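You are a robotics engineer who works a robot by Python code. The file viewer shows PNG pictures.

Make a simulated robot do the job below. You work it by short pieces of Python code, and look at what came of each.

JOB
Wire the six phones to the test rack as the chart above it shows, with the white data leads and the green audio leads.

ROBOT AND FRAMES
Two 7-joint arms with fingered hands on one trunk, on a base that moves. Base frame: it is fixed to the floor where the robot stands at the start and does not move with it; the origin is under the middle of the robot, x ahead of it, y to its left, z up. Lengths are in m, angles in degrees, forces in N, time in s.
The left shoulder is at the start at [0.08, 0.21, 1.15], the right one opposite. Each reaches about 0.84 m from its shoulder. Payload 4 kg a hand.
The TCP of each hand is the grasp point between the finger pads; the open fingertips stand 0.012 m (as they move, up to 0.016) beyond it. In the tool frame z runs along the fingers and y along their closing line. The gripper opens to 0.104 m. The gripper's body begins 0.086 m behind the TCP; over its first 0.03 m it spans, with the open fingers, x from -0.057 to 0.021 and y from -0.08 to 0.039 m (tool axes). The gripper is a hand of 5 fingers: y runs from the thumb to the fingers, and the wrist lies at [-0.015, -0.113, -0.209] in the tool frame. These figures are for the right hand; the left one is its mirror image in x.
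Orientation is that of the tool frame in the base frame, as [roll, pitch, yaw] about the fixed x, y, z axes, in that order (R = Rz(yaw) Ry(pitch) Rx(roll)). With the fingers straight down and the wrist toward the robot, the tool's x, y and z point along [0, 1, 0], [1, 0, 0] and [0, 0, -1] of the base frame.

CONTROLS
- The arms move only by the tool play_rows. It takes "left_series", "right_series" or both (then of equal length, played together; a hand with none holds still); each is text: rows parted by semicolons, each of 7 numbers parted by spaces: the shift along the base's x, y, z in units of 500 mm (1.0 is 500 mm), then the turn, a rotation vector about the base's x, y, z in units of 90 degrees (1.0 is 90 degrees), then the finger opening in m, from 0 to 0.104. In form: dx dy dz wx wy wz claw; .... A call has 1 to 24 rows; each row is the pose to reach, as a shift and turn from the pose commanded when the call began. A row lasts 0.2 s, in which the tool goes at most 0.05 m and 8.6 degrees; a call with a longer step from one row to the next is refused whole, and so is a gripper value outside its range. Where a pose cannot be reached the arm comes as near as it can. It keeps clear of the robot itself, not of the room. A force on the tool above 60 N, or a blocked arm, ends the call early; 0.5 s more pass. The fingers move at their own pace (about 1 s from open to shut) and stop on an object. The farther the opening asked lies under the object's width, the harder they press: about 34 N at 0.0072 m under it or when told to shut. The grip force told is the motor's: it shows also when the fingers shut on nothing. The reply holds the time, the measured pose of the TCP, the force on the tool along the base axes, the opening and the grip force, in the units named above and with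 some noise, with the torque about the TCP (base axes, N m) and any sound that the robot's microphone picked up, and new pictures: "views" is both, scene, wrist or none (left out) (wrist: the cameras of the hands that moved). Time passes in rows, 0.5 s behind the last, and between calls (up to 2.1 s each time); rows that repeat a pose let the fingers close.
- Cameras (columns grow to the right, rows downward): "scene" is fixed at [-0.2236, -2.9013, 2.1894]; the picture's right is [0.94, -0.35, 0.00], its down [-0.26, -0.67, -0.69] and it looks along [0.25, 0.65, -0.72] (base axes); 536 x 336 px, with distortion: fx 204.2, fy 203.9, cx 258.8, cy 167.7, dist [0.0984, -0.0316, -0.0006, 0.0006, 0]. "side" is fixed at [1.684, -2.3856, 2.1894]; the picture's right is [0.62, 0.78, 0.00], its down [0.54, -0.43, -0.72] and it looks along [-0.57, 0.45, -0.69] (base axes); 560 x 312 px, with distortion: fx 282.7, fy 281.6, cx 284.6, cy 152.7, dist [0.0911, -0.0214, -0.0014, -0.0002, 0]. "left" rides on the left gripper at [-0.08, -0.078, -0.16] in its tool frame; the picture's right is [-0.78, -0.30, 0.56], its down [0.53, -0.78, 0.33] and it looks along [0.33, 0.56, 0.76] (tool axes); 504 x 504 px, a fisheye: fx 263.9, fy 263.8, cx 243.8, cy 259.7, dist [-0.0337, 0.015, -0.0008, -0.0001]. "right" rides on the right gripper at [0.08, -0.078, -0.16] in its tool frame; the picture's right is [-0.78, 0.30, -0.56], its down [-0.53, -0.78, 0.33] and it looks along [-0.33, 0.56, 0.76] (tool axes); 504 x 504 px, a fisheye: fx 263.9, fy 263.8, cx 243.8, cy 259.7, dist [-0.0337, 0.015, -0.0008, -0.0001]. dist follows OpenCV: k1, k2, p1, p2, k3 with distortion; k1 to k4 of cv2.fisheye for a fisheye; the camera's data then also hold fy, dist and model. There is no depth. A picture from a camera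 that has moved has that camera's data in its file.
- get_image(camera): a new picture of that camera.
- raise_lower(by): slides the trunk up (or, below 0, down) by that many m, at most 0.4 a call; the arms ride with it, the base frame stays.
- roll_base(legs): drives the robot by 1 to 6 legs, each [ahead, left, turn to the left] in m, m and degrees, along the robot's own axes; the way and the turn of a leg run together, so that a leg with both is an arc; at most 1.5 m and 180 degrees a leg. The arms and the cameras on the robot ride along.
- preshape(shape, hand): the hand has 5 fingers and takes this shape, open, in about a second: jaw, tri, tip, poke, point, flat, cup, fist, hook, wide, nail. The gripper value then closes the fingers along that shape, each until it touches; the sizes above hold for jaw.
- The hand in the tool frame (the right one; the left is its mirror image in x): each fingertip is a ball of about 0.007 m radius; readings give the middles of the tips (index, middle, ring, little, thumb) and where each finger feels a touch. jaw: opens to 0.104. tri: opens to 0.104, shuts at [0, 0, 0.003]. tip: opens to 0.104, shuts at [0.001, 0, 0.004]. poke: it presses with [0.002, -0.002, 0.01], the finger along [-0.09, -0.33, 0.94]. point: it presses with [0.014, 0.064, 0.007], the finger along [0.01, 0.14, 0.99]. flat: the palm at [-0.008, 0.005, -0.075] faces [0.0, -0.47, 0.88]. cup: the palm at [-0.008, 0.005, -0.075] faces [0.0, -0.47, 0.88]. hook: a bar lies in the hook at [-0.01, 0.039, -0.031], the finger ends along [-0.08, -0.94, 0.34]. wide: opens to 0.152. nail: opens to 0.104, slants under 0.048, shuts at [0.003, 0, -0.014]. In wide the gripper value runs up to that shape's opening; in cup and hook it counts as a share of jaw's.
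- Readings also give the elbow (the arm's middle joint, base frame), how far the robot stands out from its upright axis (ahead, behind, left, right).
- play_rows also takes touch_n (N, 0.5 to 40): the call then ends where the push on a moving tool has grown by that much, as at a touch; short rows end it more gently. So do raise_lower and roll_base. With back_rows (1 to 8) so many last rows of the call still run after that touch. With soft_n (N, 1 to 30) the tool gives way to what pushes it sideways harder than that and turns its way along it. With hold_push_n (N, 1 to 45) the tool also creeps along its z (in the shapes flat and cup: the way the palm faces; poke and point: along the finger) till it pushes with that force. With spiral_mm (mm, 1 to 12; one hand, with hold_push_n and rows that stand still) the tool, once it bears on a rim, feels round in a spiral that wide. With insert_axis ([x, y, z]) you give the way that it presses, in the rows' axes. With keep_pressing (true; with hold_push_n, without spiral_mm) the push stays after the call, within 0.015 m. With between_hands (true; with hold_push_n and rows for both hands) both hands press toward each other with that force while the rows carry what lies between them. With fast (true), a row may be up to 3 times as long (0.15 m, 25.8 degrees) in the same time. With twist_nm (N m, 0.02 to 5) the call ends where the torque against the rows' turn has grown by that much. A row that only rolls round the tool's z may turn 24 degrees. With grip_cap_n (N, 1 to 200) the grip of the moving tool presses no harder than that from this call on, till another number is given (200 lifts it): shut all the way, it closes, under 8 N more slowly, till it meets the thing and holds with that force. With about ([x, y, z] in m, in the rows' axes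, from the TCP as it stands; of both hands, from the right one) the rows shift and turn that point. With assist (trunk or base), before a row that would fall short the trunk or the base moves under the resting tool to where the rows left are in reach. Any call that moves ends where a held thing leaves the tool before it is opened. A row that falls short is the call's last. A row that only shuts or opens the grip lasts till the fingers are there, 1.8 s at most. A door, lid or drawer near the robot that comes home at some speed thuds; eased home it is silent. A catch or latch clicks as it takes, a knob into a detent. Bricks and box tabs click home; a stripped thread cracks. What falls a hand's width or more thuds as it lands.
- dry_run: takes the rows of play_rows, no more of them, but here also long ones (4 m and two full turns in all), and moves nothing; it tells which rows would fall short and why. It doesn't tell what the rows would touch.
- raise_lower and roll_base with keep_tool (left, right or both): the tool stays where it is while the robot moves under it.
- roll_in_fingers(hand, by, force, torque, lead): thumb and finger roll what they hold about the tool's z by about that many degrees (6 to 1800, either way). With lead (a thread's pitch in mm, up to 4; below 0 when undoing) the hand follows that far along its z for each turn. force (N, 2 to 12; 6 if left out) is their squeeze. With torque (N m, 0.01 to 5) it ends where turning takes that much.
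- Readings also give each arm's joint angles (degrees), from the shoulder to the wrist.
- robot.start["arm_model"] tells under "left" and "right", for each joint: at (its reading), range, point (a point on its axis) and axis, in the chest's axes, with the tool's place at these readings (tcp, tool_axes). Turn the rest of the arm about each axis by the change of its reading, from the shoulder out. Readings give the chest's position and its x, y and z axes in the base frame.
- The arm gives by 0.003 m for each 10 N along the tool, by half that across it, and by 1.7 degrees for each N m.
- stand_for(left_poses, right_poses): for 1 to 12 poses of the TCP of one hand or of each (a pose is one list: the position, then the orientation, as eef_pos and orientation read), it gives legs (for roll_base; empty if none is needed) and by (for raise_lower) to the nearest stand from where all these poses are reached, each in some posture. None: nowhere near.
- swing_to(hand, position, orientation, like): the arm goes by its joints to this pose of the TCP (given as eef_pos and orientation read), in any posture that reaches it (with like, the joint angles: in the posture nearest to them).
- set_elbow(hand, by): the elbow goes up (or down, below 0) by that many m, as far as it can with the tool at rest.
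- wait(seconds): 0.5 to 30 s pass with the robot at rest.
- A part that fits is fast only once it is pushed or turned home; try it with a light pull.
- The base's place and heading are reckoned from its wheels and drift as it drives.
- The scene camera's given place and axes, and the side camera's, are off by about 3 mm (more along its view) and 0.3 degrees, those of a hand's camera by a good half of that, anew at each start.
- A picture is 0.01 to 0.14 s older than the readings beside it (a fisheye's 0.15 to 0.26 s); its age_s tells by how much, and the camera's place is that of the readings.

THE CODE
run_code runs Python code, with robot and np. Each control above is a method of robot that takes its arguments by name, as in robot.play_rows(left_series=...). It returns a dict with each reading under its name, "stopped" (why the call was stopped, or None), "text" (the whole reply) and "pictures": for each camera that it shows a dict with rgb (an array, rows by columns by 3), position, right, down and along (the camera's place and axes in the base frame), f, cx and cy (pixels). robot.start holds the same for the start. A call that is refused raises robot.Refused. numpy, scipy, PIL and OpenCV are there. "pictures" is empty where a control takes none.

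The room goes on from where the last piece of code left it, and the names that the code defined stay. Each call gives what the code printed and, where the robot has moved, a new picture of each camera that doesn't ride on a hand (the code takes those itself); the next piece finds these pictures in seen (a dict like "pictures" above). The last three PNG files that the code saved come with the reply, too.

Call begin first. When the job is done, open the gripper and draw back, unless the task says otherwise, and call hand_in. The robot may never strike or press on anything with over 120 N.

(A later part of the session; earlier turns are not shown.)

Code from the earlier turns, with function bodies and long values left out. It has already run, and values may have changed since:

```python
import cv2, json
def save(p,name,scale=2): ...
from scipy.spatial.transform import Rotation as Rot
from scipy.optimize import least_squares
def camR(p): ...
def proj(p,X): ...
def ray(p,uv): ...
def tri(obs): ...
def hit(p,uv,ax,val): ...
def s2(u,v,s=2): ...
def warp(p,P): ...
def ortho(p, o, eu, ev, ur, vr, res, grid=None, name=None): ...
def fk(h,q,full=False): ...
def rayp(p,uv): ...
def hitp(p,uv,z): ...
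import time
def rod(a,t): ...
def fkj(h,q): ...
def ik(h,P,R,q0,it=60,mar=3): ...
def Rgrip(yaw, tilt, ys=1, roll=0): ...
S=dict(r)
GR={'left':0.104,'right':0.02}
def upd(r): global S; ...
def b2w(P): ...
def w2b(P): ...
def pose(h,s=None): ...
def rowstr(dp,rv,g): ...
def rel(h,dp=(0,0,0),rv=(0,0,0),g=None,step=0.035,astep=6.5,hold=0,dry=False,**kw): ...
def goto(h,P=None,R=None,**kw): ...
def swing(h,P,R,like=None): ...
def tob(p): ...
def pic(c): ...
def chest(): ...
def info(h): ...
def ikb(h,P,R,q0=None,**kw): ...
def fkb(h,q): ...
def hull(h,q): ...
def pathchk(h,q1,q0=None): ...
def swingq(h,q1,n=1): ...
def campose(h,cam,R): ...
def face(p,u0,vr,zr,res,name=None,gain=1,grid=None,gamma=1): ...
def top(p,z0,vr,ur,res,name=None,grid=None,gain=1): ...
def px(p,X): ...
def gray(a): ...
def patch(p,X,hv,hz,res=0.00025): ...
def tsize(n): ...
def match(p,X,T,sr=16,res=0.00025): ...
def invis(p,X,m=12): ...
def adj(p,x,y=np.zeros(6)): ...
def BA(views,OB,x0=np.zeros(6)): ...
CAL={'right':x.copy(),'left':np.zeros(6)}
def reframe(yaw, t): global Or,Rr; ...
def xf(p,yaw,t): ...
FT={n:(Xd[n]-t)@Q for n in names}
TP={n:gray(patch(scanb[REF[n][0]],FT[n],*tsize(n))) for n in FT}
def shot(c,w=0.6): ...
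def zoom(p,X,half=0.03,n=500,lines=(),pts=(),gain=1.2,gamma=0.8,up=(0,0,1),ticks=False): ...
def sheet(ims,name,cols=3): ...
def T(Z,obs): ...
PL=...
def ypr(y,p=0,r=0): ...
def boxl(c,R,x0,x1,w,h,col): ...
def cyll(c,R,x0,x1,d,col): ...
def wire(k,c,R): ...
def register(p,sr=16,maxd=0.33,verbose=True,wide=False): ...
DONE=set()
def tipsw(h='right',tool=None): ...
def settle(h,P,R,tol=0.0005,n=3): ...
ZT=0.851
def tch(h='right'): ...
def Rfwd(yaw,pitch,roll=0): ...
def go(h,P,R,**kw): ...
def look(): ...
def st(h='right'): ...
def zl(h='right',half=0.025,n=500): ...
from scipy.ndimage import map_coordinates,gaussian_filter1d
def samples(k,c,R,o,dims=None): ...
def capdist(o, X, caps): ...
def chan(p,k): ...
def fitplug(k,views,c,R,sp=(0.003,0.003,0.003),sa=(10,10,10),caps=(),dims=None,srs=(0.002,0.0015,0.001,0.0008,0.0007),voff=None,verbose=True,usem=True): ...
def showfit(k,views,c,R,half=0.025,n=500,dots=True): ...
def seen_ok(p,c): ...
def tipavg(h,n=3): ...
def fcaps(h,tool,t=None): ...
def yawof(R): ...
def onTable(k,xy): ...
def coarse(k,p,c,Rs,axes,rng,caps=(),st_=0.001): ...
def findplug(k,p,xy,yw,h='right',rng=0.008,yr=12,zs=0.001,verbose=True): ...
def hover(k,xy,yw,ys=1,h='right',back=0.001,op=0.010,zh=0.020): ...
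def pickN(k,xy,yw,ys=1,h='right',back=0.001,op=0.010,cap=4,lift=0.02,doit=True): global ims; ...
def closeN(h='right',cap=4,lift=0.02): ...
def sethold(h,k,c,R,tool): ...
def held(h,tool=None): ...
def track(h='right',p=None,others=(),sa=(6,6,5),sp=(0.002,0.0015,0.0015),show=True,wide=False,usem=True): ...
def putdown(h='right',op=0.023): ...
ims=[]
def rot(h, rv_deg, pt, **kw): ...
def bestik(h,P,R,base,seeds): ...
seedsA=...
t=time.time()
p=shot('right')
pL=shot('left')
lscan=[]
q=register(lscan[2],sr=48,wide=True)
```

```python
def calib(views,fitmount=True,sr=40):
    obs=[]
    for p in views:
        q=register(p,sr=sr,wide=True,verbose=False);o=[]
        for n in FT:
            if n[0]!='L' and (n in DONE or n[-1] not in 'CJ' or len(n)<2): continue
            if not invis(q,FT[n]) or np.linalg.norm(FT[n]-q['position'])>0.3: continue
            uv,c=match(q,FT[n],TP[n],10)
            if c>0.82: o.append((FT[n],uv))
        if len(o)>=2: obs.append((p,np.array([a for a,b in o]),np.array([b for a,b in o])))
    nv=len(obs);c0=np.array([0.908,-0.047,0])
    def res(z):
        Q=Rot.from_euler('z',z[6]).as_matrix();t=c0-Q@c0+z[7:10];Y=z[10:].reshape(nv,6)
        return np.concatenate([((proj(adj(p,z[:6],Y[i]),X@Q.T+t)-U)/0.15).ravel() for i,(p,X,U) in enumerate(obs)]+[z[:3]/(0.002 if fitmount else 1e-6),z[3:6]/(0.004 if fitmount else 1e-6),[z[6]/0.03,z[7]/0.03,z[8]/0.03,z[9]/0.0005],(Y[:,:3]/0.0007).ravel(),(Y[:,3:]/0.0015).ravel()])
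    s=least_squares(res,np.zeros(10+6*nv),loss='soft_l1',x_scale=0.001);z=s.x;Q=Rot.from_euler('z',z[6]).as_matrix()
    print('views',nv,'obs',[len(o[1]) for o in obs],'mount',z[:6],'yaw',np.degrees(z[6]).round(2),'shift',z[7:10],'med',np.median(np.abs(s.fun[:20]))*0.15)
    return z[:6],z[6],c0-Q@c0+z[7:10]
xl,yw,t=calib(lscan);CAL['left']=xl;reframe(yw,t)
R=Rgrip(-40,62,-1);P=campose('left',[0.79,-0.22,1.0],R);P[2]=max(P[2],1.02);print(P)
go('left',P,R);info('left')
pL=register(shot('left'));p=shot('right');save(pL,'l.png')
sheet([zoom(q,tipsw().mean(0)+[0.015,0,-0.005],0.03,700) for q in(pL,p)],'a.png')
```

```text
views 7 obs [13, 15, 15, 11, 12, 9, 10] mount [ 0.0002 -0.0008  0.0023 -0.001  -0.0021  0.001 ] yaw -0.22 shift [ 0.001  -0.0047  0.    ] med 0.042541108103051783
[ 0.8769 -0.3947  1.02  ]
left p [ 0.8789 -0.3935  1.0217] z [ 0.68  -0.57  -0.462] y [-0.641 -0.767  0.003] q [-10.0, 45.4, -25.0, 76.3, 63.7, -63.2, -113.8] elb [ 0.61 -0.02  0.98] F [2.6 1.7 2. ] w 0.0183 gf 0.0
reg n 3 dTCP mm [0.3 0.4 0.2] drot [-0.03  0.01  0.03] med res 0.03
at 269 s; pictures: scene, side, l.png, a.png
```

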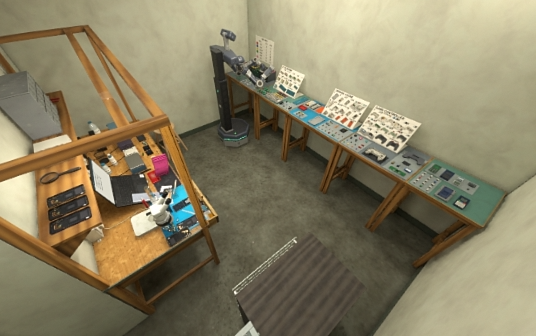

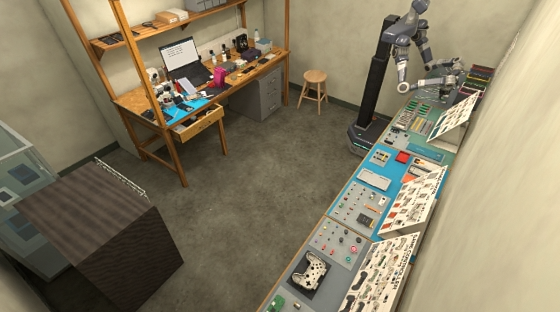

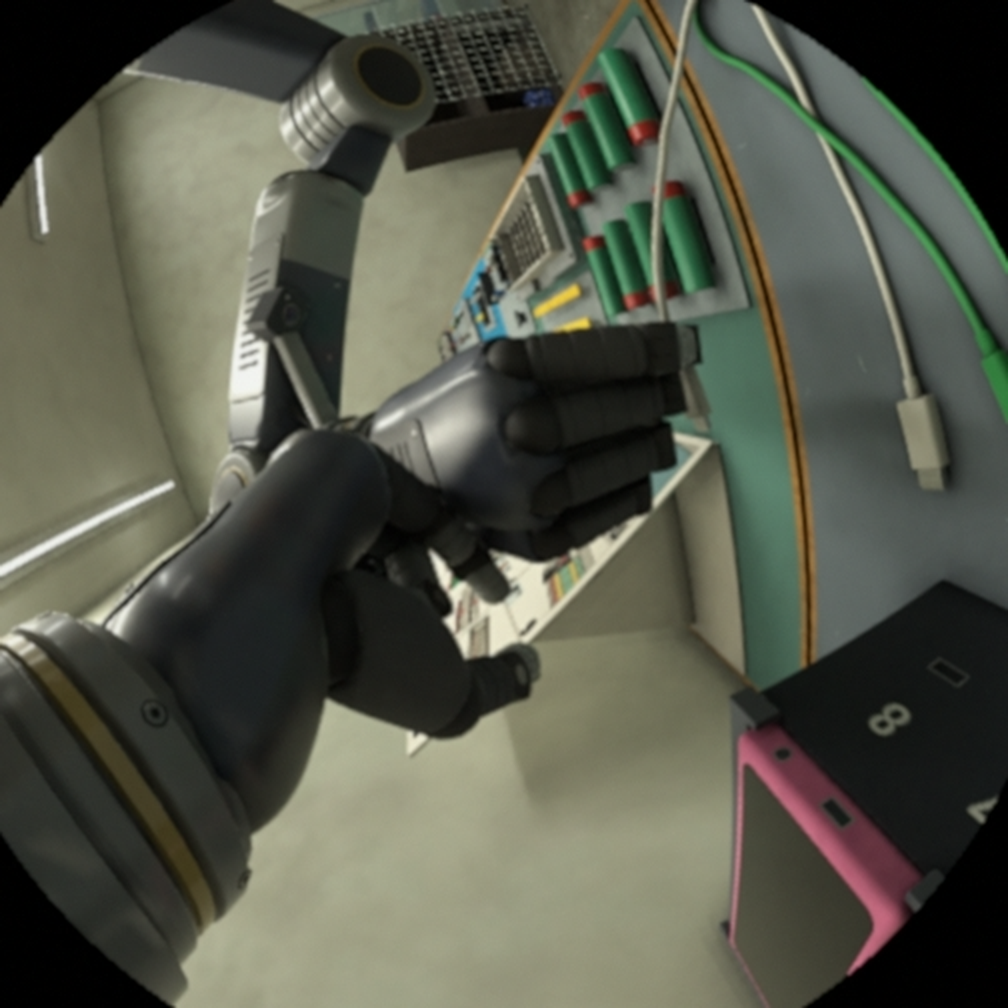

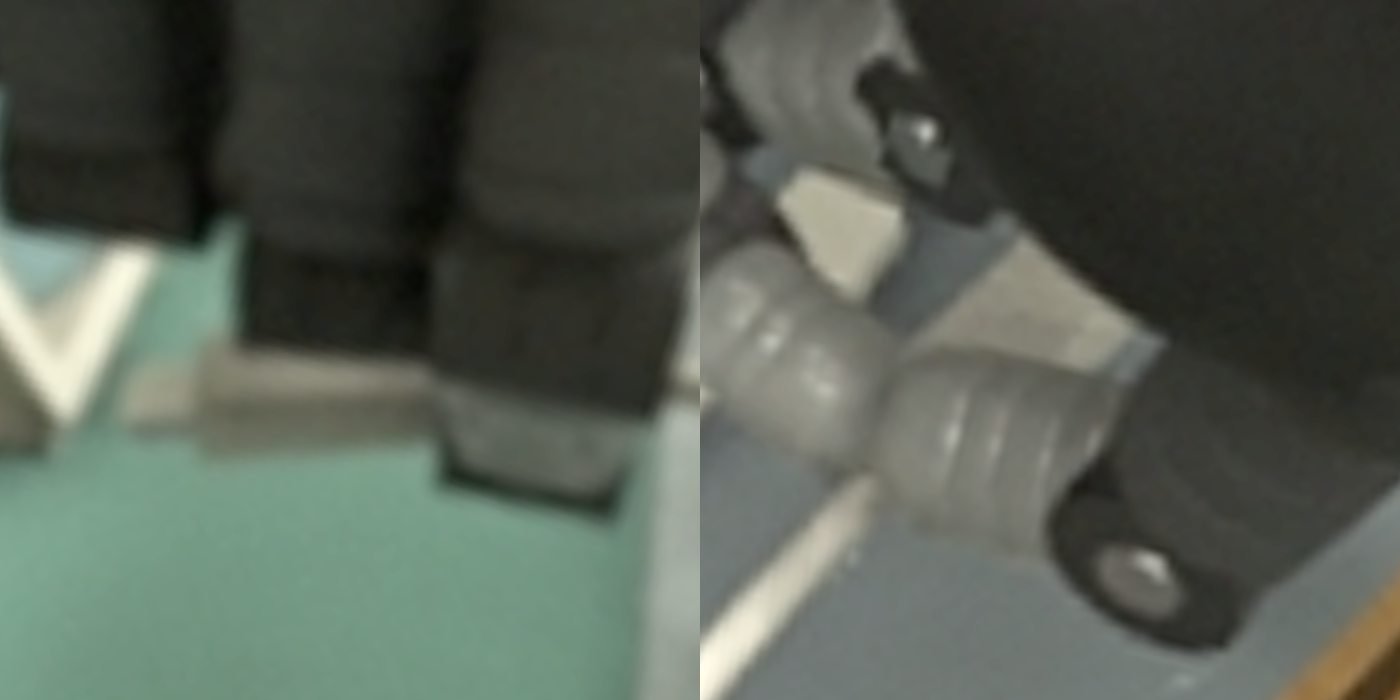

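```python
rel('left',[0.0,0.10,0.02]);info('left');info('right')
def spheres(h,P,R,shape=None,elbow=None):
    shape=shape or S[h+'_shape'];sx=1 if h=='right' else -1
    ch=[([(0.003,0.012,-0.014),(0.003,0.032,-0.016),(0.004,0.046,-0.035),(0.005,0.038,-0.085)] if shape=='nail' else [(0,0.012,0.003),(0.002,0.025,-0.013),(0.004,0.036,-0.038),(0.005,0.036,-0.085)],0.009),
        ([(0.002,-0.012,-0.014),(0.002,-0.036,-0.017),(0.002,-0.045,-0.055)] if shape=='nail' else [(0,-0.012,0.003),(0,-0.022,-0.018),(0.002,-0.036,-0.055)],0.009),
        ([(0.004,-0.043,-0.062),(0.002,-0.035,-0.11)],0.018),
        ([(-0.012,0.003,-0.033),(-0.012,0.028,-0.033),(-0.012,0.038,-0.085)],0.009),([(-0.028,0.0,-0.041),(-0.028,0.026,-0.041),(-0.03,0.036,-0.088)],0.009),([(-0.042,-0.003,-0.048),(-0.045,0.02,-0.05),(-0.048,0.03,-0.092)],0.009),
        ([(0.002,0.028,-0.092),(0.0,-0.04,-0.135)],0.018),([(-0.04,0.022,-0.095),(-0.032,-0.04,-0.135)],0.018),
        ([(-0.015,-0.062,-0.141),(-0.015,-0.113,-0.209)],0.04),([(0.08,-0.078,-0.16),(0.03,-0.085,-0.17)],0.016)]
    o=[]
    for pts,r in ch:
        pts=np.array(pts)*[sx,1,1]
        for a,b in zip(pts[:-1],pts[1:]):
            for t in np.linspace(0,1,max(2,int(np.linalg.norm(b-a)/r)+2)): o.append([*(R@(a+(b-a)*t)+P),r])
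    if elbow is not None:
        w=R@np.array([-0.015*sx,-0.113,-0.209])+P
        for t in np.linspace(0,1,10): o.append([*(w+(elbow-w)*t),0.042 if t<0.9 else 0.055])
    return np.array(o)
def envd(s):
    def boxd(lo,hi): return (np.linalg.norm(np.maximum(0,np.maximum(np.array(lo)-s[:,:3],s[:,:3]-np.array(hi))),axis=1)-s[:,3]).min()
    return dict(rack=boxd([0.906,-0.338,0.8],[1.1,0.245,0.970]),table=boxd([0.595,-2,0.8],[1.1,0.34,ZT]),wall=min((0.338-s[:,1]-s[:,3]).min(),(1.06-s[:,0]-s[:,3]).min()),board=boxd([0.87,-0.9,0.8],[1.1,-0.505,1.0]),board2=boxd([0.92,-0.9,0.8],[1.1,-0.505,1.15]),bits=boxd([0.6,-0.9,0.8],[0.82,-0.45,0.88]))
def clear(h,P,R,n=8,verbose=True):
    oh='left' if h=='right' else 'right';so=spheres(oh,*pose(oh),elbow=w2b(S[oh+'_elbow']));P0,R0=pose(h);rv=Rot.from_matrix(R@R0.T).as_rotvec();m={};q=np.array(S[h+'_joint angles'],float)
    for t in np.linspace(0,1,n+1)[1:]:
        Pt=P0+(np.array(P)-P0)*t;Rt=Rot.from_rotvec(rv*t).as_matrix()@R0;q,e,_,pts=ikb(h,Pt,Rt,q,it=10);s=spheres(h,Pt,Rt,elbow=pts[3]);d=envd(s)
        d['hand']=(np.linalg.norm(s[:,None,:3]-so[None,:,:3],axis=2)-s[:,None,3]-so[None,:,3]).min()
        for k in d: m[k]=min(m.get(k,9),d[k])
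    if verbose and min(m.values())<0.02: print('  clear',h,{k:round(float(v),3) for k,v in m.items() if v<0.02})
    return m
def go(h,P,R,mh=0.008,me=0.001,**kw):
    m=clear(h,P,R)
    if m['hand']<mh or min(v for k,v in m.items() if k!='hand')<me: raise RuntimeError('too close')
    d=goto(h,P,R,dry=True,g=kw.get('g'))['text'].split('\n')[0]
    if 'every' not in d: print('NOT REACHED',d);raise RuntimeError(d)
    return goto(h,P,R,**kw)
print(clear('left',[0.8789,-0.3935,1.0217],Rgrip(-40,62,-1)))
RL=Rgrip(15,65,-1);PLp=campose('left',[0.77,-0.12,1.0],RL);print(PLp);go('left',PLp,RL);info('left')
R=Rgrip(0,0,1);P=np.array([0.855,-0.281,0.9525]);go('right',[0.82,-0.33,0.955],R,step=0.02);go('right',P,R,step=0.02);info('right')
pL=register(shot('left'));p=register(shot('right'));save(pL,'l.png');save(p,'r.png')
sheet([zoom(q,tipsw().mean(0)+[0.025,0,-0.005],0.04,700) for q in(pL,p)],'a.png')
```

```text
left p [ 0.8766 -0.2933  1.0417] z [ 0.677 -0.573 -0.462] y [-0.643 -0.766  0.007] q [2.0, 41.4, -21.6, 86.7, 68.6, -76.3, -116.1] elb [0.6  0.02 0.97] F [ 0.3 -0.2  0.1] w 0.0218 gf 0.1
right p [ 0.8061 -0.4073  0.9179] z [ 0.007 -0.003 -1.   ] y [-0.092  0.996 -0.003] q [43.5, 52.4, -52.5, 78.6, 79.6, -102.4, -73.0] elb [ 0.56 -0.58  1.01] F [ 0.7 -0.2 -0.1] w 0.0001 gf 11.3
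  clear left {'hand': -0.022}
{'rack': np.float64(0.05244603796607885), 'table': np.float64(0.062297779923284606), 'wall': np.float64(0.16235741739253695), 'board': np.float64(0.09363078933078996), 'board2': np.float64(0.10195090393685056), 'bits': np.float64(0.14730216408714578), 'hand': np.float64(-0.021587552398377598)}
[ 0.9629 -0.1491  1.0049]
left p [ 0.9629 -0.1515  1.0043] z [ 0.872  0.233 -0.43 ] y [ 0.256 -0.967 -0.005] q [-0.4, 27.3, -18.3, 98.1, 11.5, -53.9, -75.6] elb [0.54 0.01 0.93] F [0.7 0.4 0.3] w 0.0217 gf 0.0
  clear right {'hand': 0.018}
right p [ 0.8543 -0.2808  0.9504] z [-0.    -0.002 -1.   ] y [ 0.     1.    -0.002] q [23.9, 59.3, -50.7, 72.5, 77.9, -91.9, -55.8] elb [ 0.63 -0.53  1.04] F [-0.3  0.1  0.4] w 0.0001 gf 11.9
reg n 13 dTCP mm [-1.5 -1.1  0.3] drot [-0.14  0.01 -0.16] med res 0.0195
register: too few 0
at 277 s; pictures: scene, side, l.png, r.png, a.png
```

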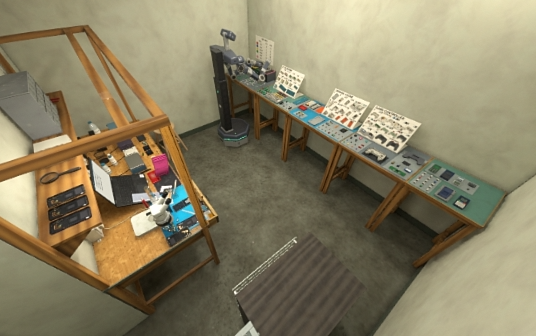

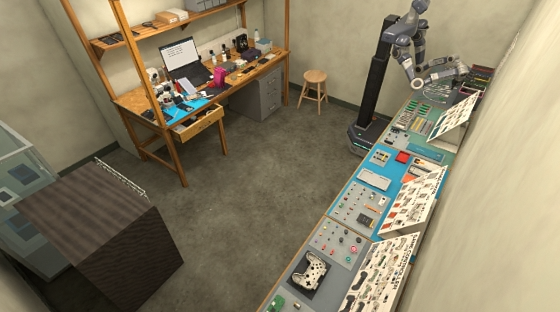

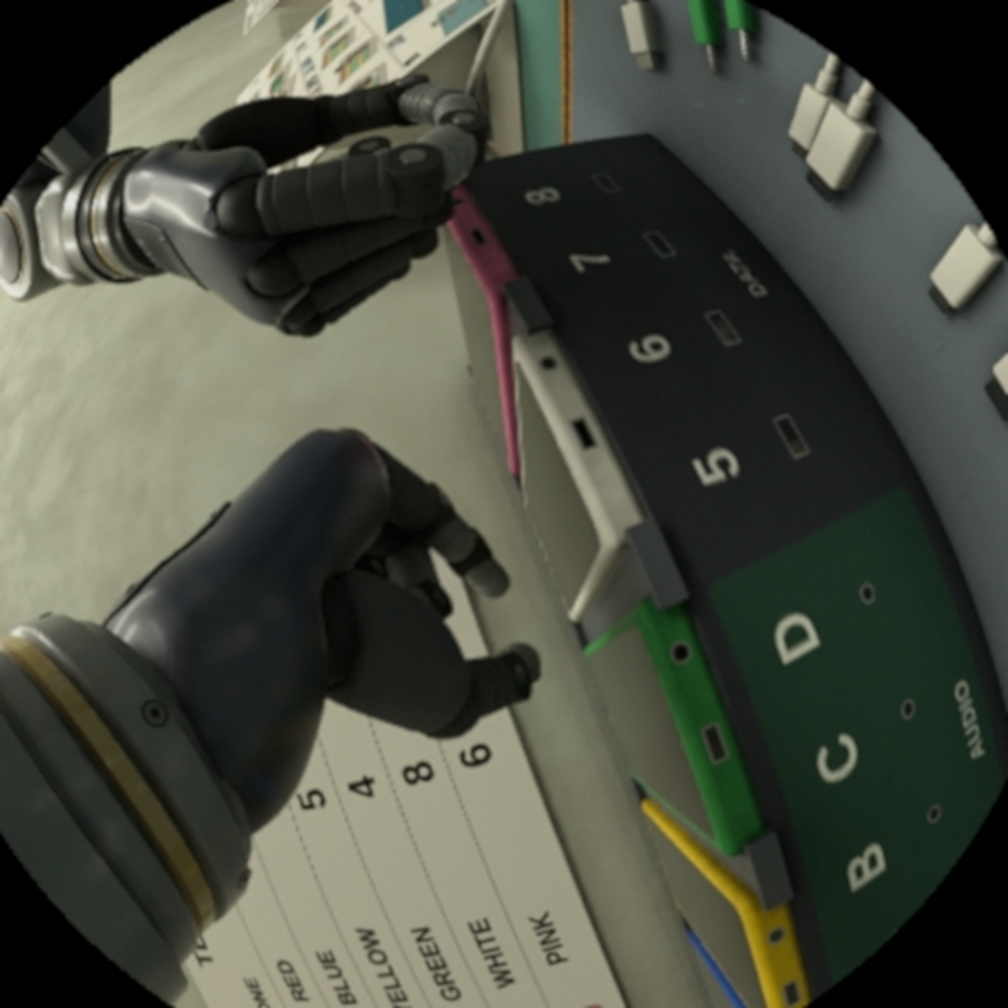

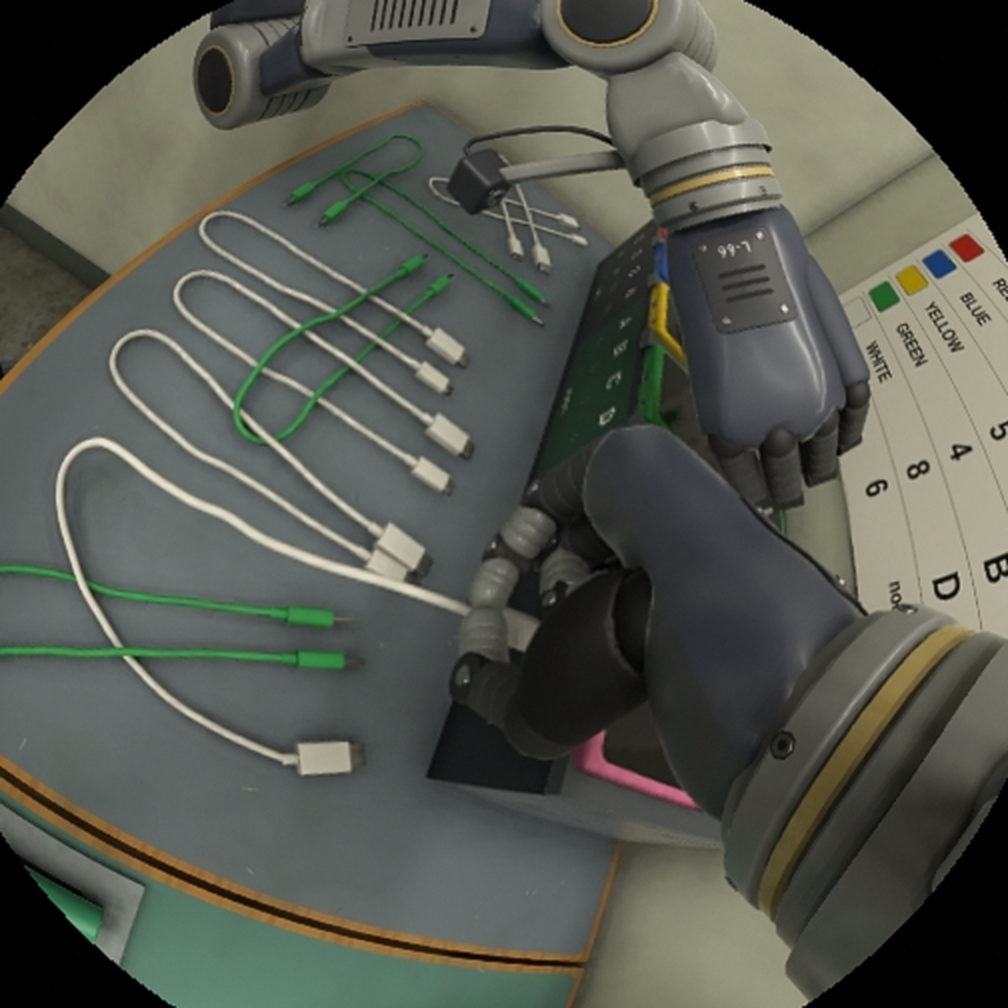

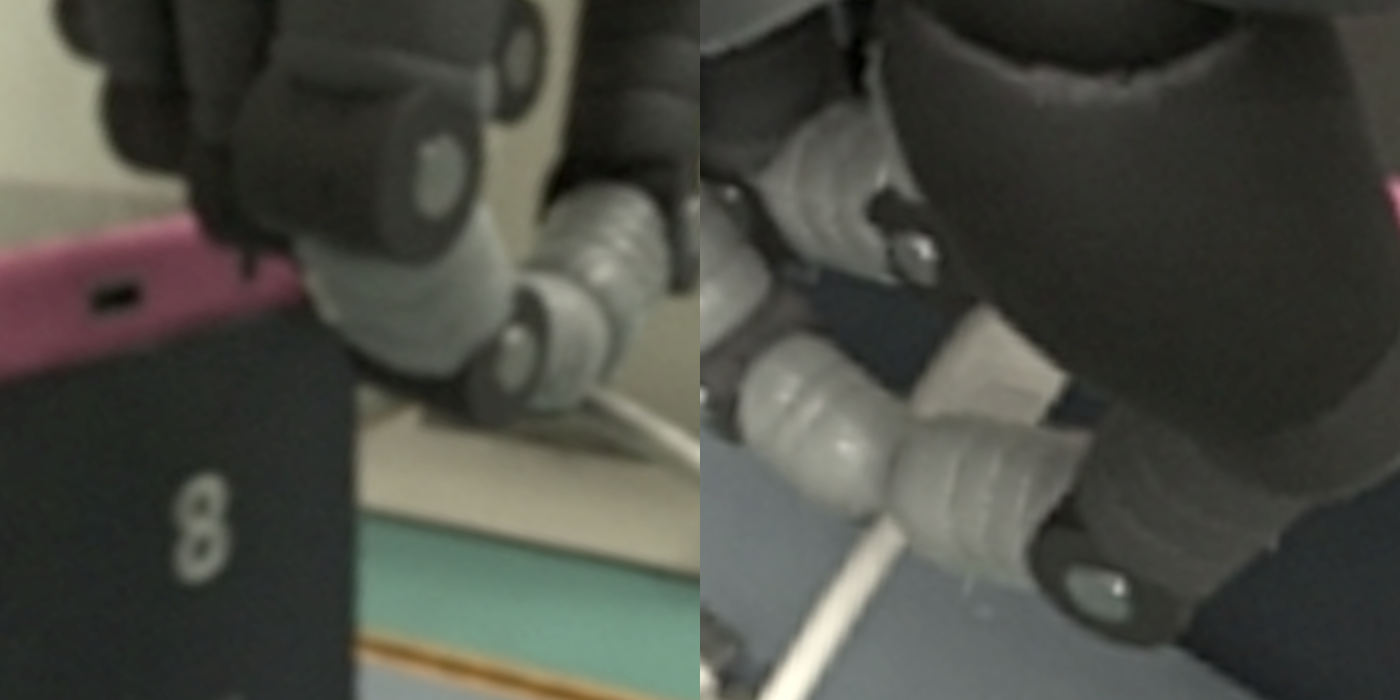

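```python
RL=Rgrip(22,108,-1);PLp=campose('left',[0.80,-0.12,0.915],RL);print(PLp)
go('left',[0.94,-0.13,1.06],Rgrip(20,90,-1));go('left',PLp,RL);info('left')
pL=register(shot('left'));p=shot('right');save(pL,'l.png')
sheet([zoom(q,tipsw().mean(0)+[0.025,0,-0.005],0.04,700,gain=1.6) for q in(pL,p)],'a.png')
```

```text
[ 0.9474 -0.1446  1.0405]
  clear left {'hand': 0.02}
  clear left {'hand': 0.014}
left p [ 0.9477 -0.1441  1.0392] z [0.88  0.359 0.311] y [ 0.378 -0.926 -0.001] q [-54.3, 12.7, 39.1, 92.4, -26.5, 2.3, -82.7] elb [ 0.43 -0.04  0.9 ] F [-0.8  0.   0. ] w 0.0217 gf 0.1
reg n 13 dTCP mm [ 1.3 -0.8 -1.6] drot [-0.12  0.01 -0.08] med res 0.1005
at 282 s; pictures: scene, side, l.png, a.png
```

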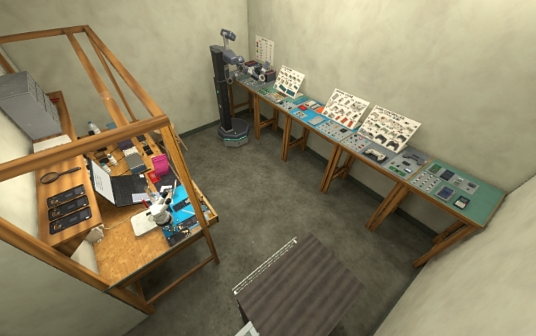

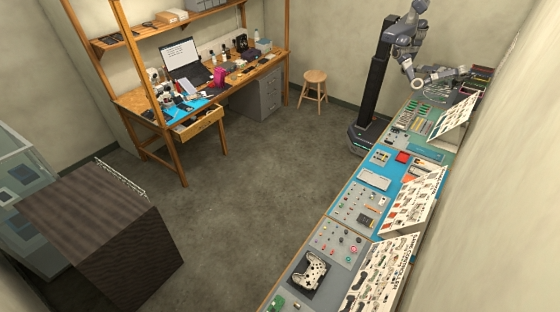

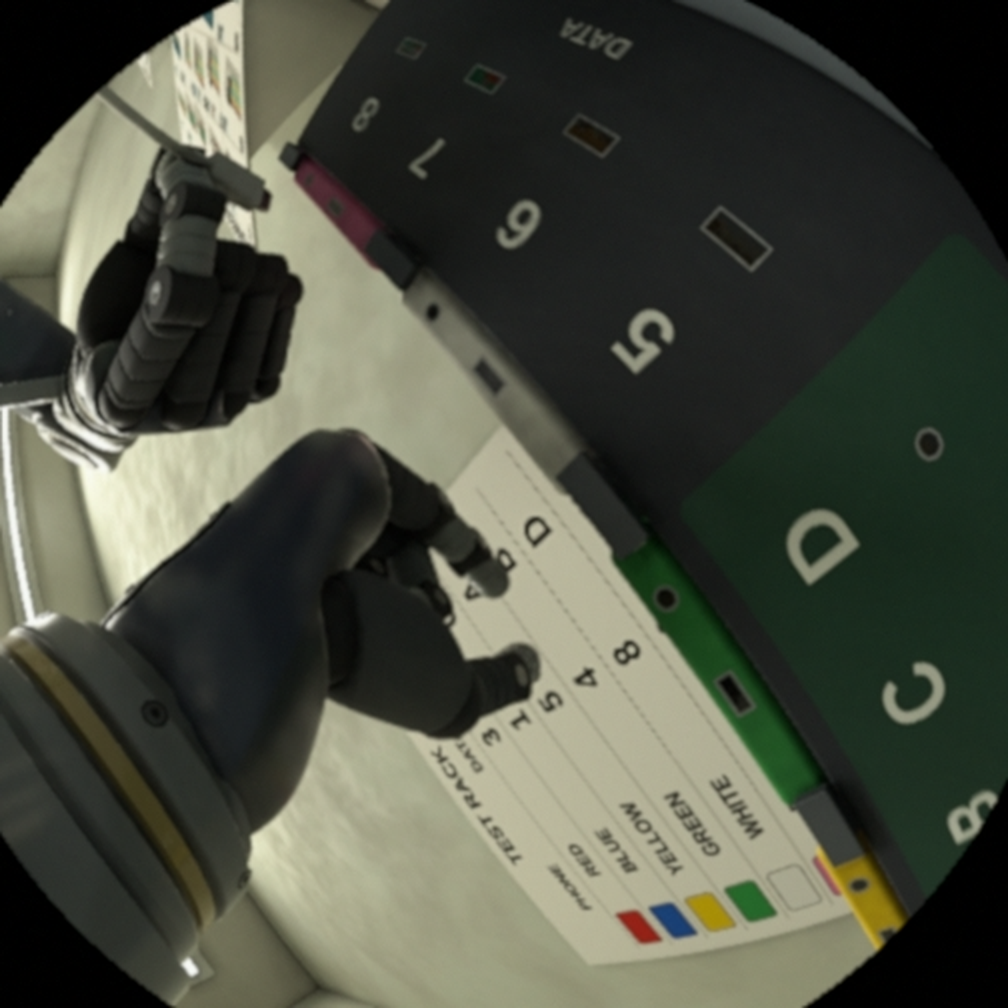

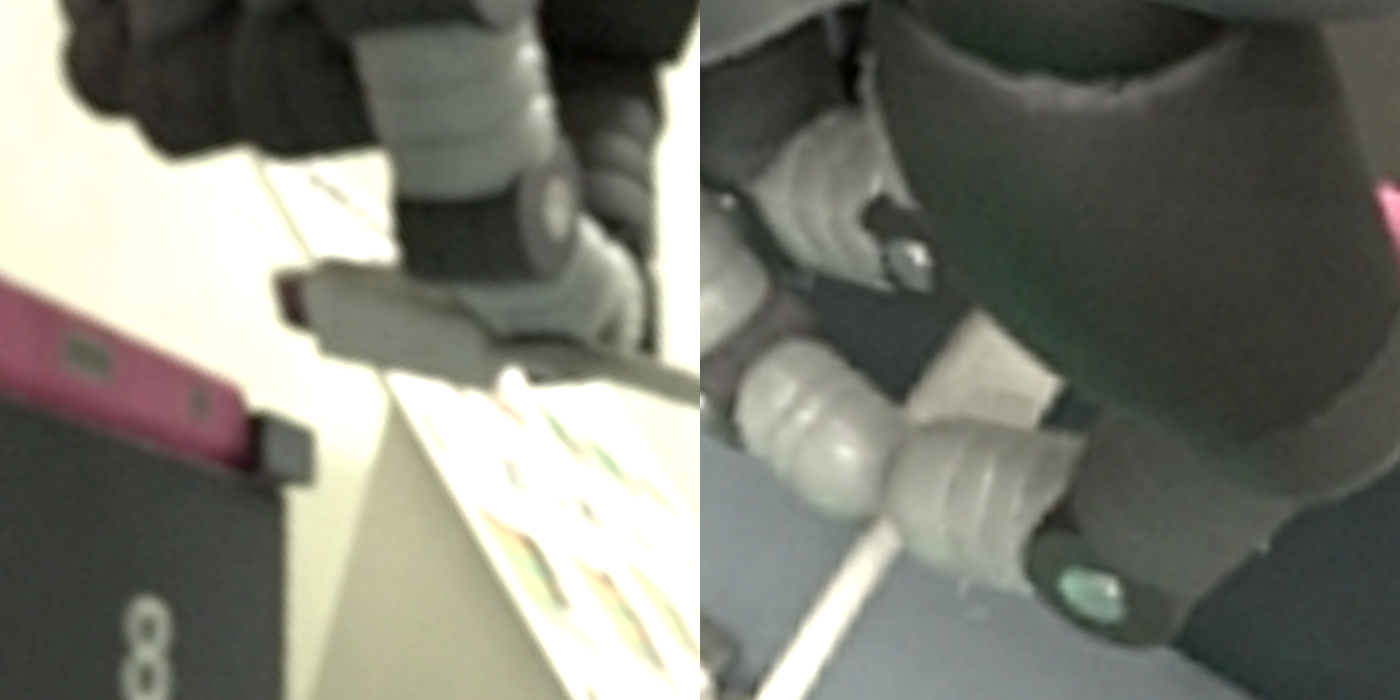

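```python
import inspect
_chan=chan
def chan(p,k):
    a,g=_chan(p,k)
    return a,g
src=None
def fitplug(k,views,c,R,sp=(0.003,0.003,0.003),sa=(10,10,10),caps=(),dims=None,srs=(0.002,0.0015,0.001,0.0008,0.0007),voff=None,verbose=True,usem=True):
    c0=np.array(c,float);R0=R.copy();z=np.zeros(6+3*len(views));ch=[chan(p,k) for p in views]
    voff=voff or [1e-5]*len(views)
    def pz(z): return c0+R0@z[:3],R0@Rot.from_rotvec(z[3:6]).as_matrix()
    for sr in srs:
        c,R=pz(z);D=[]
        for vi,p in enumerate(views):
            cc=c+z[6+3*vi:9+3*vi];o=np.array(p['position']);P,M,K=samples(k,cc,R,o,dims);X=P@R.T+cc;Mw=M@R.T
            ok=capdist(o+0,X-z[6+3*vi:9+3*vi],caps)>0.0006 if len(caps) else np.ones(len(P),bool)
            if not usem: ok&=K!='m'
            ts=np.arange(-sr-0.0006,sr+0.00061,0.0001);uv=proj(p,X[:,None]+Mw[:,None]*ts[None,:,None]).astype(np.float32)
            I=np.where((K=='m')[:,None],cv2.remap(ch[vi][1],uv[...,0],uv[...,1],cv2.INTER_CUBIC),cv2.remap(ch[vi][0],uv[...,0],uv[...,1],cv2.INTER_CUBIC))
            G=-gaussian_filter1d(I,2,axis=1,order=1,mode='nearest')*10
            G=np.where(((K=='m')|(K=='c')|(p.get('abs',False) and k!='J'))[:,None],np.abs(G),G)[:,5:-5];tt=ts[5:-5]
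            pk=np.zeros_like(G);pk[:,1:-1]=np.where((G[:,1:-1]>=G[:,:-2])&(G[:,1:-1]>G[:,2:]),G[:,1:-1],0)
            j=(pk*np.exp(-(tt/sr)**2/2)).argmax(1);g=pk[np.arange(len(j)),j];ok&=g>6
            ok&=np.hypot(uv[:,-1,0]-p['cx'],uv[:,-1,1]-p['cy'])<280
            if p.get('cam')=='right' and k!='J': ok&=(I[np.arange(len(j)),np.minimum(j+13,I.shape[1]-1)]>p.get('dark',0))
            w=np.minimum(g/25,1)*np.where(K=='c',0.3,np.where(K=='m',0.7,1))
            Y=X+Mw*tt[j][:,None]
            D.append((P[ok],Y[ok],Mw[ok],w[ok],K[ok],o))
        def res(z):
            c,R=pz(z);o_=[]
            for vi,(P,Y,Mw,w,K,o) in enumerate(D):
                X=P@R.T+c+z[6+3*vi:9+3*vi];V=Y-o;Dn=np.linalg.norm(V,axis=1);V=V/Dn[:,None]
                o_.append((((X-o)*Dn[:,None]/((X-o)*V).sum(1)[:,None]-(Y-o))*Mw).sum(1)*w/(0.00025*Dn/0.2))
            return np.concatenate(o_)
        pri=np.r_[sp,np.radians(sa),np.repeat(voff,3)]
        for it in range(4):
            r0=res(z);J=np.stack([(res(z+np.eye(len(z))[i]*1e-6)-r0)/1e-6 for i in range(len(z))],1);W=1/(1+(r0/(1 if sr<0.0011 else 2.5))**2)
            H=J.T@(J*W[:,None])*0.5+np.diag(1/pri**2);z=z-np.linalg.solve(H,0.5*J.T@(W*r0)+z/pri**2)
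    c,R=pz(z);sd=np.sqrt(np.diag(np.linalg.inv(H)))
    if verbose: print('fit',k,'c',c.round(4),'ypr',Rot.from_matrix(R).as_euler('ZYX',degrees=True).round(1),'n',len(r0),'inl',int((np.abs(r0)<1).sum()),'sd mm',(sd[:3]*1e3).round(1),'sd rpy',np.degrees(sd[3:6]).round(1))
    fitplug.D=D;fitplug.off=z[6:].reshape(-1,3);fitplug.r=r0
    return c,R
def nose(k,c,R): return c+R[:,0]*(PL[k]['L']/2+PL[k]['l'])
def two(k,c,R,sa=(5,6,5),sp=(0.003,0.002,0.003),srs=(0.0025,0.0015,0.001,0.0008),n=500,h='right',half=0.025):
    pL=register(shot('left',0.5),verbose=False);p=shot('right',0.5);pL['abs']=True;p['dark']=55
    c,R=fitplug(k,[pL,p],c,R,sp=sp,sa=sa,caps=fcaps(h,p['tool']),voff=[1e-5,0.0015],srs=srs);print('   nose',nose(k,c,R),'off',fitplug.off[1])
    ims.extend(showfit(k,[pL,p],c,R,n=n,half=half));sethold(h,k,c,R,p['tool']);return c,R
ims=[]
Z=zoom(pL,tipsw().mean(0)+[0.025,0,-0.005],0.04,700);c=hit(pL,Z.inv(400,318),1,-0.283);print(c)
c,R=two('C',c,ypr(0,-15))
rot('right',[0,15,0],tipsw().mean(0)+[0,0,-0.007],hold=1);st()
c,R=two('C',c+[0,0,-0.002],R@ypr(0,7))
sheet(ims,'a.png',2)
```

```text
[ 0.8684 -0.283   0.963 ]
fit C c [ 0.8702 -0.2812  0.9624] ypr [ -0.3 -18.3  21.1] n 55 inl 34 sd mm [0.7 1.3 0.3] sd rpy [1.4 1.  2.6]
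   nose [ 0.8867 -0.2812  0.9679] off [-0.      0.0002  0.0001]
  p [ 0.8516 -0.2826  0.95  ] F [-0.5  0.  -0.2] w 0.0001 gf 10.5 tips [0.0036, 0.0025, -0.0129] [0.0022, -0.009, -0.0141] touch [None, None, None, None, [-0.0027, -0.0057, -0.0111]]
fit C c [ 0.8685 -0.2837  0.9592] ypr [-2.4 -5.3 31.6] n 84 inl 65 sd mm [0.5 0.9 0.6] sd rpy [1.6 1.1 1.3]
   nose [ 0.8859 -0.2845  0.9607] off [-0.0001 -0.0008 -0.0001]
at 286 s; pictures: scene, side, a.png
```

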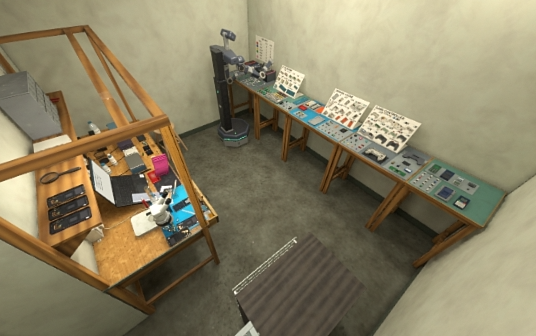

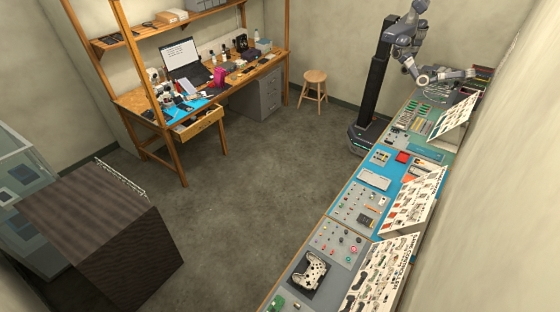

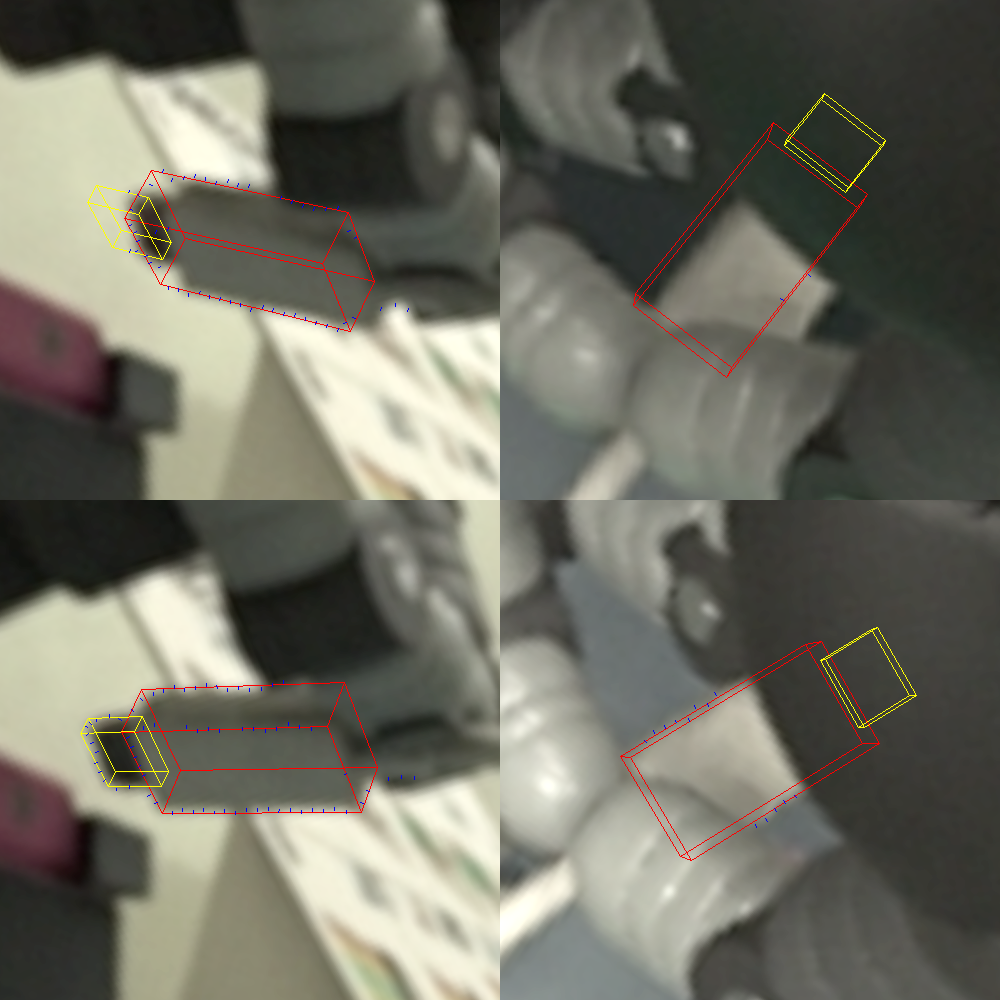

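```python
ims=[]
rel('right',[-0.02,0,0.004],hold=1,grip_cap_n=30);st()
c,R=held('right');c,R=two('C',c,R,n=380)
rot('right',[-15,0,0],c,hold=1);st()
c,R=two('C',held('right')[0],R@ypr(0,0,-8),n=380,sa=(10,6,5))
rot('right',[-15,0,0],c,hold=1);st()
c,R=two('C',held('right')[0],R@ypr(0,0,-8),n=380,sa=(10,6,5))
upd(robot.wait(seconds=10))
c,R=two('C',c,R,n=380,sa=(10,6,5))
sheet(ims,'a.png',4)
```

```text
p [ 0.8321 -0.2805  0.9543] F [0.8 0.7 0.2] w 0.0001 gf 13.7 tips [0.0036, 0.0025, -0.0129] [0.0022, -0.009, -0.0141] touch [None, None, None, None, [-0.0028, -0.0051, -0.0129]]
fit C c [ 0.8485 -0.2831  0.9626] ypr [-1.5 -6.6 32.3] n 91 inl 65 sd mm [0.5 0.8 0.8] sd rpy [1.8 1.4 1.4]
   nose [ 0.8658 -0.2836  0.9646] off [ 0.     -0.0003 -0.0004]
  p [ 0.8322 -0.2841  0.954 ] F [-0.2 -0.8  0.6] w 0.0001 gf 13.2 tips [0.0036, 0.0025, -0.0129] [0.0022, -0.009, -0.0141] touch [None, None, None, None, [-0.0033, -0.0059, -0.0122]]
fit C c [ 0.8496 -0.286   0.9638] ypr [-0.1 -5.7 24.6] n 83 inl 70 sd mm [0.5 0.9 0.7] sd rpy [1.6 1.3 1.7]
   nose [ 0.867  -0.286   0.9655] off [ 0.      0.     -0.0002]
  p [ 0.8321 -0.2877  0.9542] F [-0.2 -0.3  0. ] w 0.0001 gf 13.7 tips [0.0036, 0.0025, -0.0129] [0.0022, -0.009, -0.0141] touch [None, None, None, None, [-0.0038, -0.0048, -0.0123]]
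fit C c [ 0.8508 -0.2859  0.9634] ypr [-4.5 -7.1 12.6] n 57 inl 48 sd mm [0.6 1.1 0.7] sd rpy [1.9 1.6 2.7]
   nose [ 0.868  -0.2873  0.9656] off [ 0.      0.0008 -0.    ]
fit C c [ 0.8503 -0.2858  0.9632] ypr [-4.1 -6.4 10.9] n 54 inl 44 sd mm [0.8 1.1 0.6] sd rpy [1.8 1.7 3.5]
   nose [ 0.8676 -0.287   0.9651] off [ 0.      0.0003 -0.    ]
at 303 s; pictures: scene, side, a.png
```

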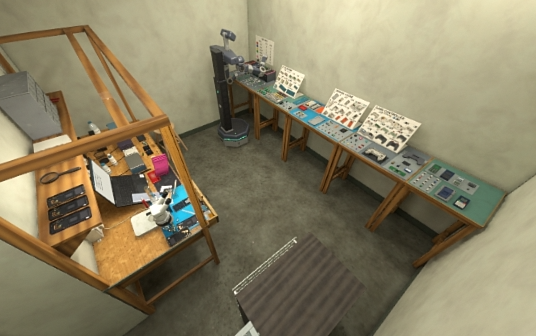

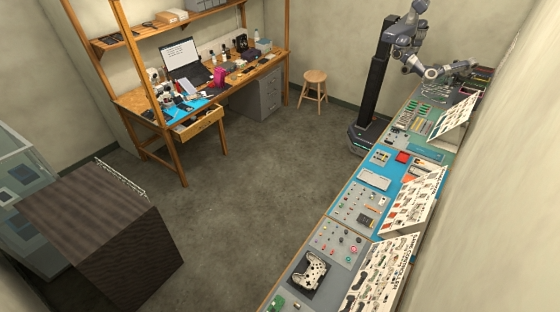

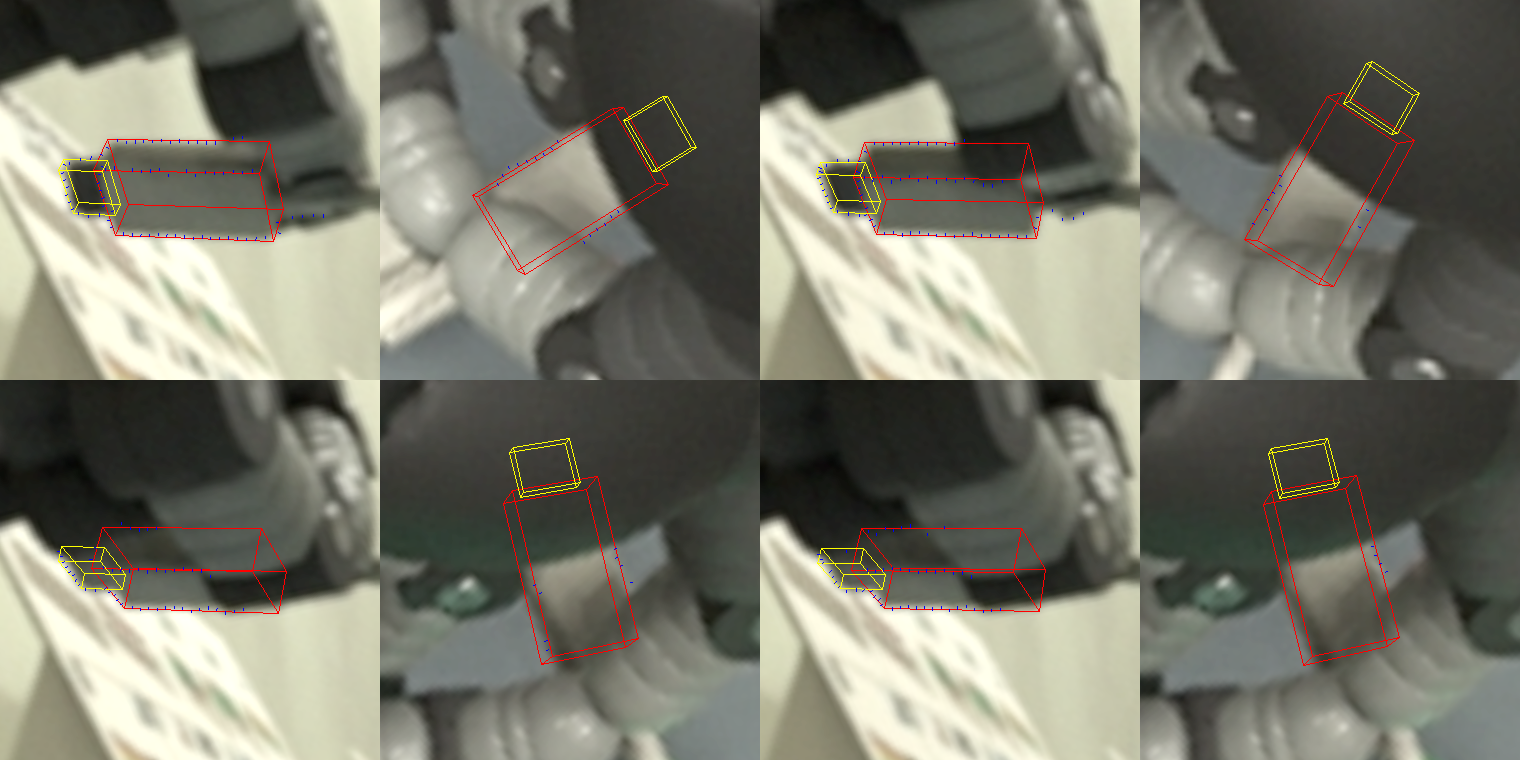

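```python
go('left',[0.93,-0.02,1.08],Rgrip(15,80,-1))
go('right',[0.78,-0.36,0.93],Rgrip(0,0,1),step=0.02)
go('right',[0.75,-0.405,0.865],Rgrip(0,0,1),step=0.02)
putdown();rel('right',[0,0,0.08])
def survey(h,cam,yaw=0,tilt=5,ys=None):
    ys=ys or (1 if h=='right' else -1);R=Rgrip(yaw,tilt,ys);P=campose(h,cam,R);go(h,P,R);return shot(h)
p=survey('right',[0.70,-0.42,1.14]);save(p,'r.png');top(p,ZT+0.004,(-0.1,-0.48),(0.92,0.58),0.00035,'a.png',0.02)
```

```text
clear left {'hand': 0.002}
Traceback (most recent call last):
  File "code52", line 2, in <module>
    go('left',[0.93,-0.02,1.08],Rgrip(15,80,-1))
    ~~^^^^^^^^^^^^^^^^^^^^^^^^^^^^^^^^^^^^^^^^^^
  File "code48", line 33, in go
    if m['hand']<mh or min(v for k,v in m.items() if k!='hand')<me: raise RuntimeError('too close')
                                                                    ^^^^^^^^^^^^^^^^^^^^^^^^^^^^^^^
RuntimeError: too close
at 303 s; pictures: none, as the robot has not moved
```

```python
rot('right',[30,0,0],held('right')[0]);st();st('left')
go('left',[0.93,-0.02,1.08],Rgrip(15,80,-1))
go('right',[0.78,-0.36,0.93],Rgrip(0,0,1),step=0.02)
go('right',[0.75,-0.405,0.865],Rgrip(0,0,1),step=0.02)
putdown();rel('right',[0,0,0.08])
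def survey(h,cam,yaw=0,tilt=5,ys=None):
    ys=ys or (1 if h=='right' else -1);R=Rgrip(yaw,tilt,ys);P=campose(h,cam,R);go(h,P,R);return shot(h)
p=survey('right',[0.72,-0.42,1.14]);save(p,'r.png');top(p,ZT+0.004,(-0.1,-0.48),(0.92,0.58),0.00035,'a.png',0.02)
```

```text
p [ 0.8319 -0.2842  0.9546] F [ 0.8 -1.2  0.2] w 0.0001 gf 13.0 tips [0.0036, 0.0025, -0.0129] [0.0022, -0.009, -0.0141] touch [None, None, None, None, [-0.0028, -0.0058, -0.0114]]
  p [ 0.9477 -0.1442  1.0392] F [ 0.1 -0.7  0.6] w 0.0217 gf 0.0 tips [-0.0003, 0.0174, 0.004] [-0.0001, -0.0185, 0.003] touch None
  clear right {'table': 0.019, 'bits': 0.0}
Traceback (most recent call last):
  File "code53", line 5, in <module>
    go('right',[0.75,-0.405,0.865],Rgrip(0,0,1),step=0.02)
    ~~^^^^^^^^^^^^^^^^^^^^^^^^^^^^^^^^^^^^^^^^^^^^^^^^^^^^
  File "code48", line 33, in go
    if m['hand']<mh or min(v for k,v in m.items() if k!='hand')<me: raise RuntimeError('too close')
                                                                    ^^^^^^^^^^^^^^^^^^^^^^^^^^^^^^^
RuntimeError: too close
at 308 s; pictures: scene, side
```

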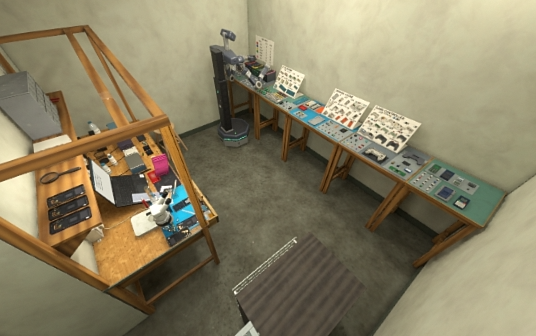

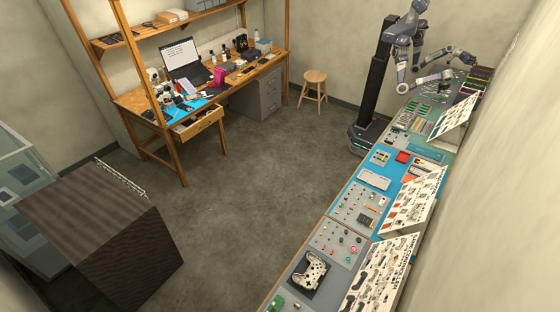

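```python
go('right',[0.826,-0.405,0.90],Rgrip(0,0,1),step=0.02)
p0=shot('right');save(p0,'b.png')
go('right',[0.828,-0.405,0.865],Rgrip(0,0,1),step=0.02,me=-0.005)
putdown();rel('right',[0,0,0.08])
def survey(h,cam,yaw=0,tilt=5,ys=None):
    ys=ys or (1 if h=='right' else -1);R=Rgrip(yaw,tilt,ys);P=campose(h,cam,R);go(h,P,R);return shot(h)
p=survey('right',[0.70,-0.40,1.14]);save(p,'r.png');top(p,ZT+0.004,(-0.1,-0.48),(0.92,0.58),0.00035,'a.png',0.02)
```

```text
clear right {'table': 0.019, 'board': 0.005, 'bits': 0.002}
STOPPED: stopped in row 9 (right hand): the force on the tool changed by as much as was asked; the commanded pose now lies on the row's line, as far along as the tool got
at 318 s; pictures: scene, side, b.png, r.png, a.png
```

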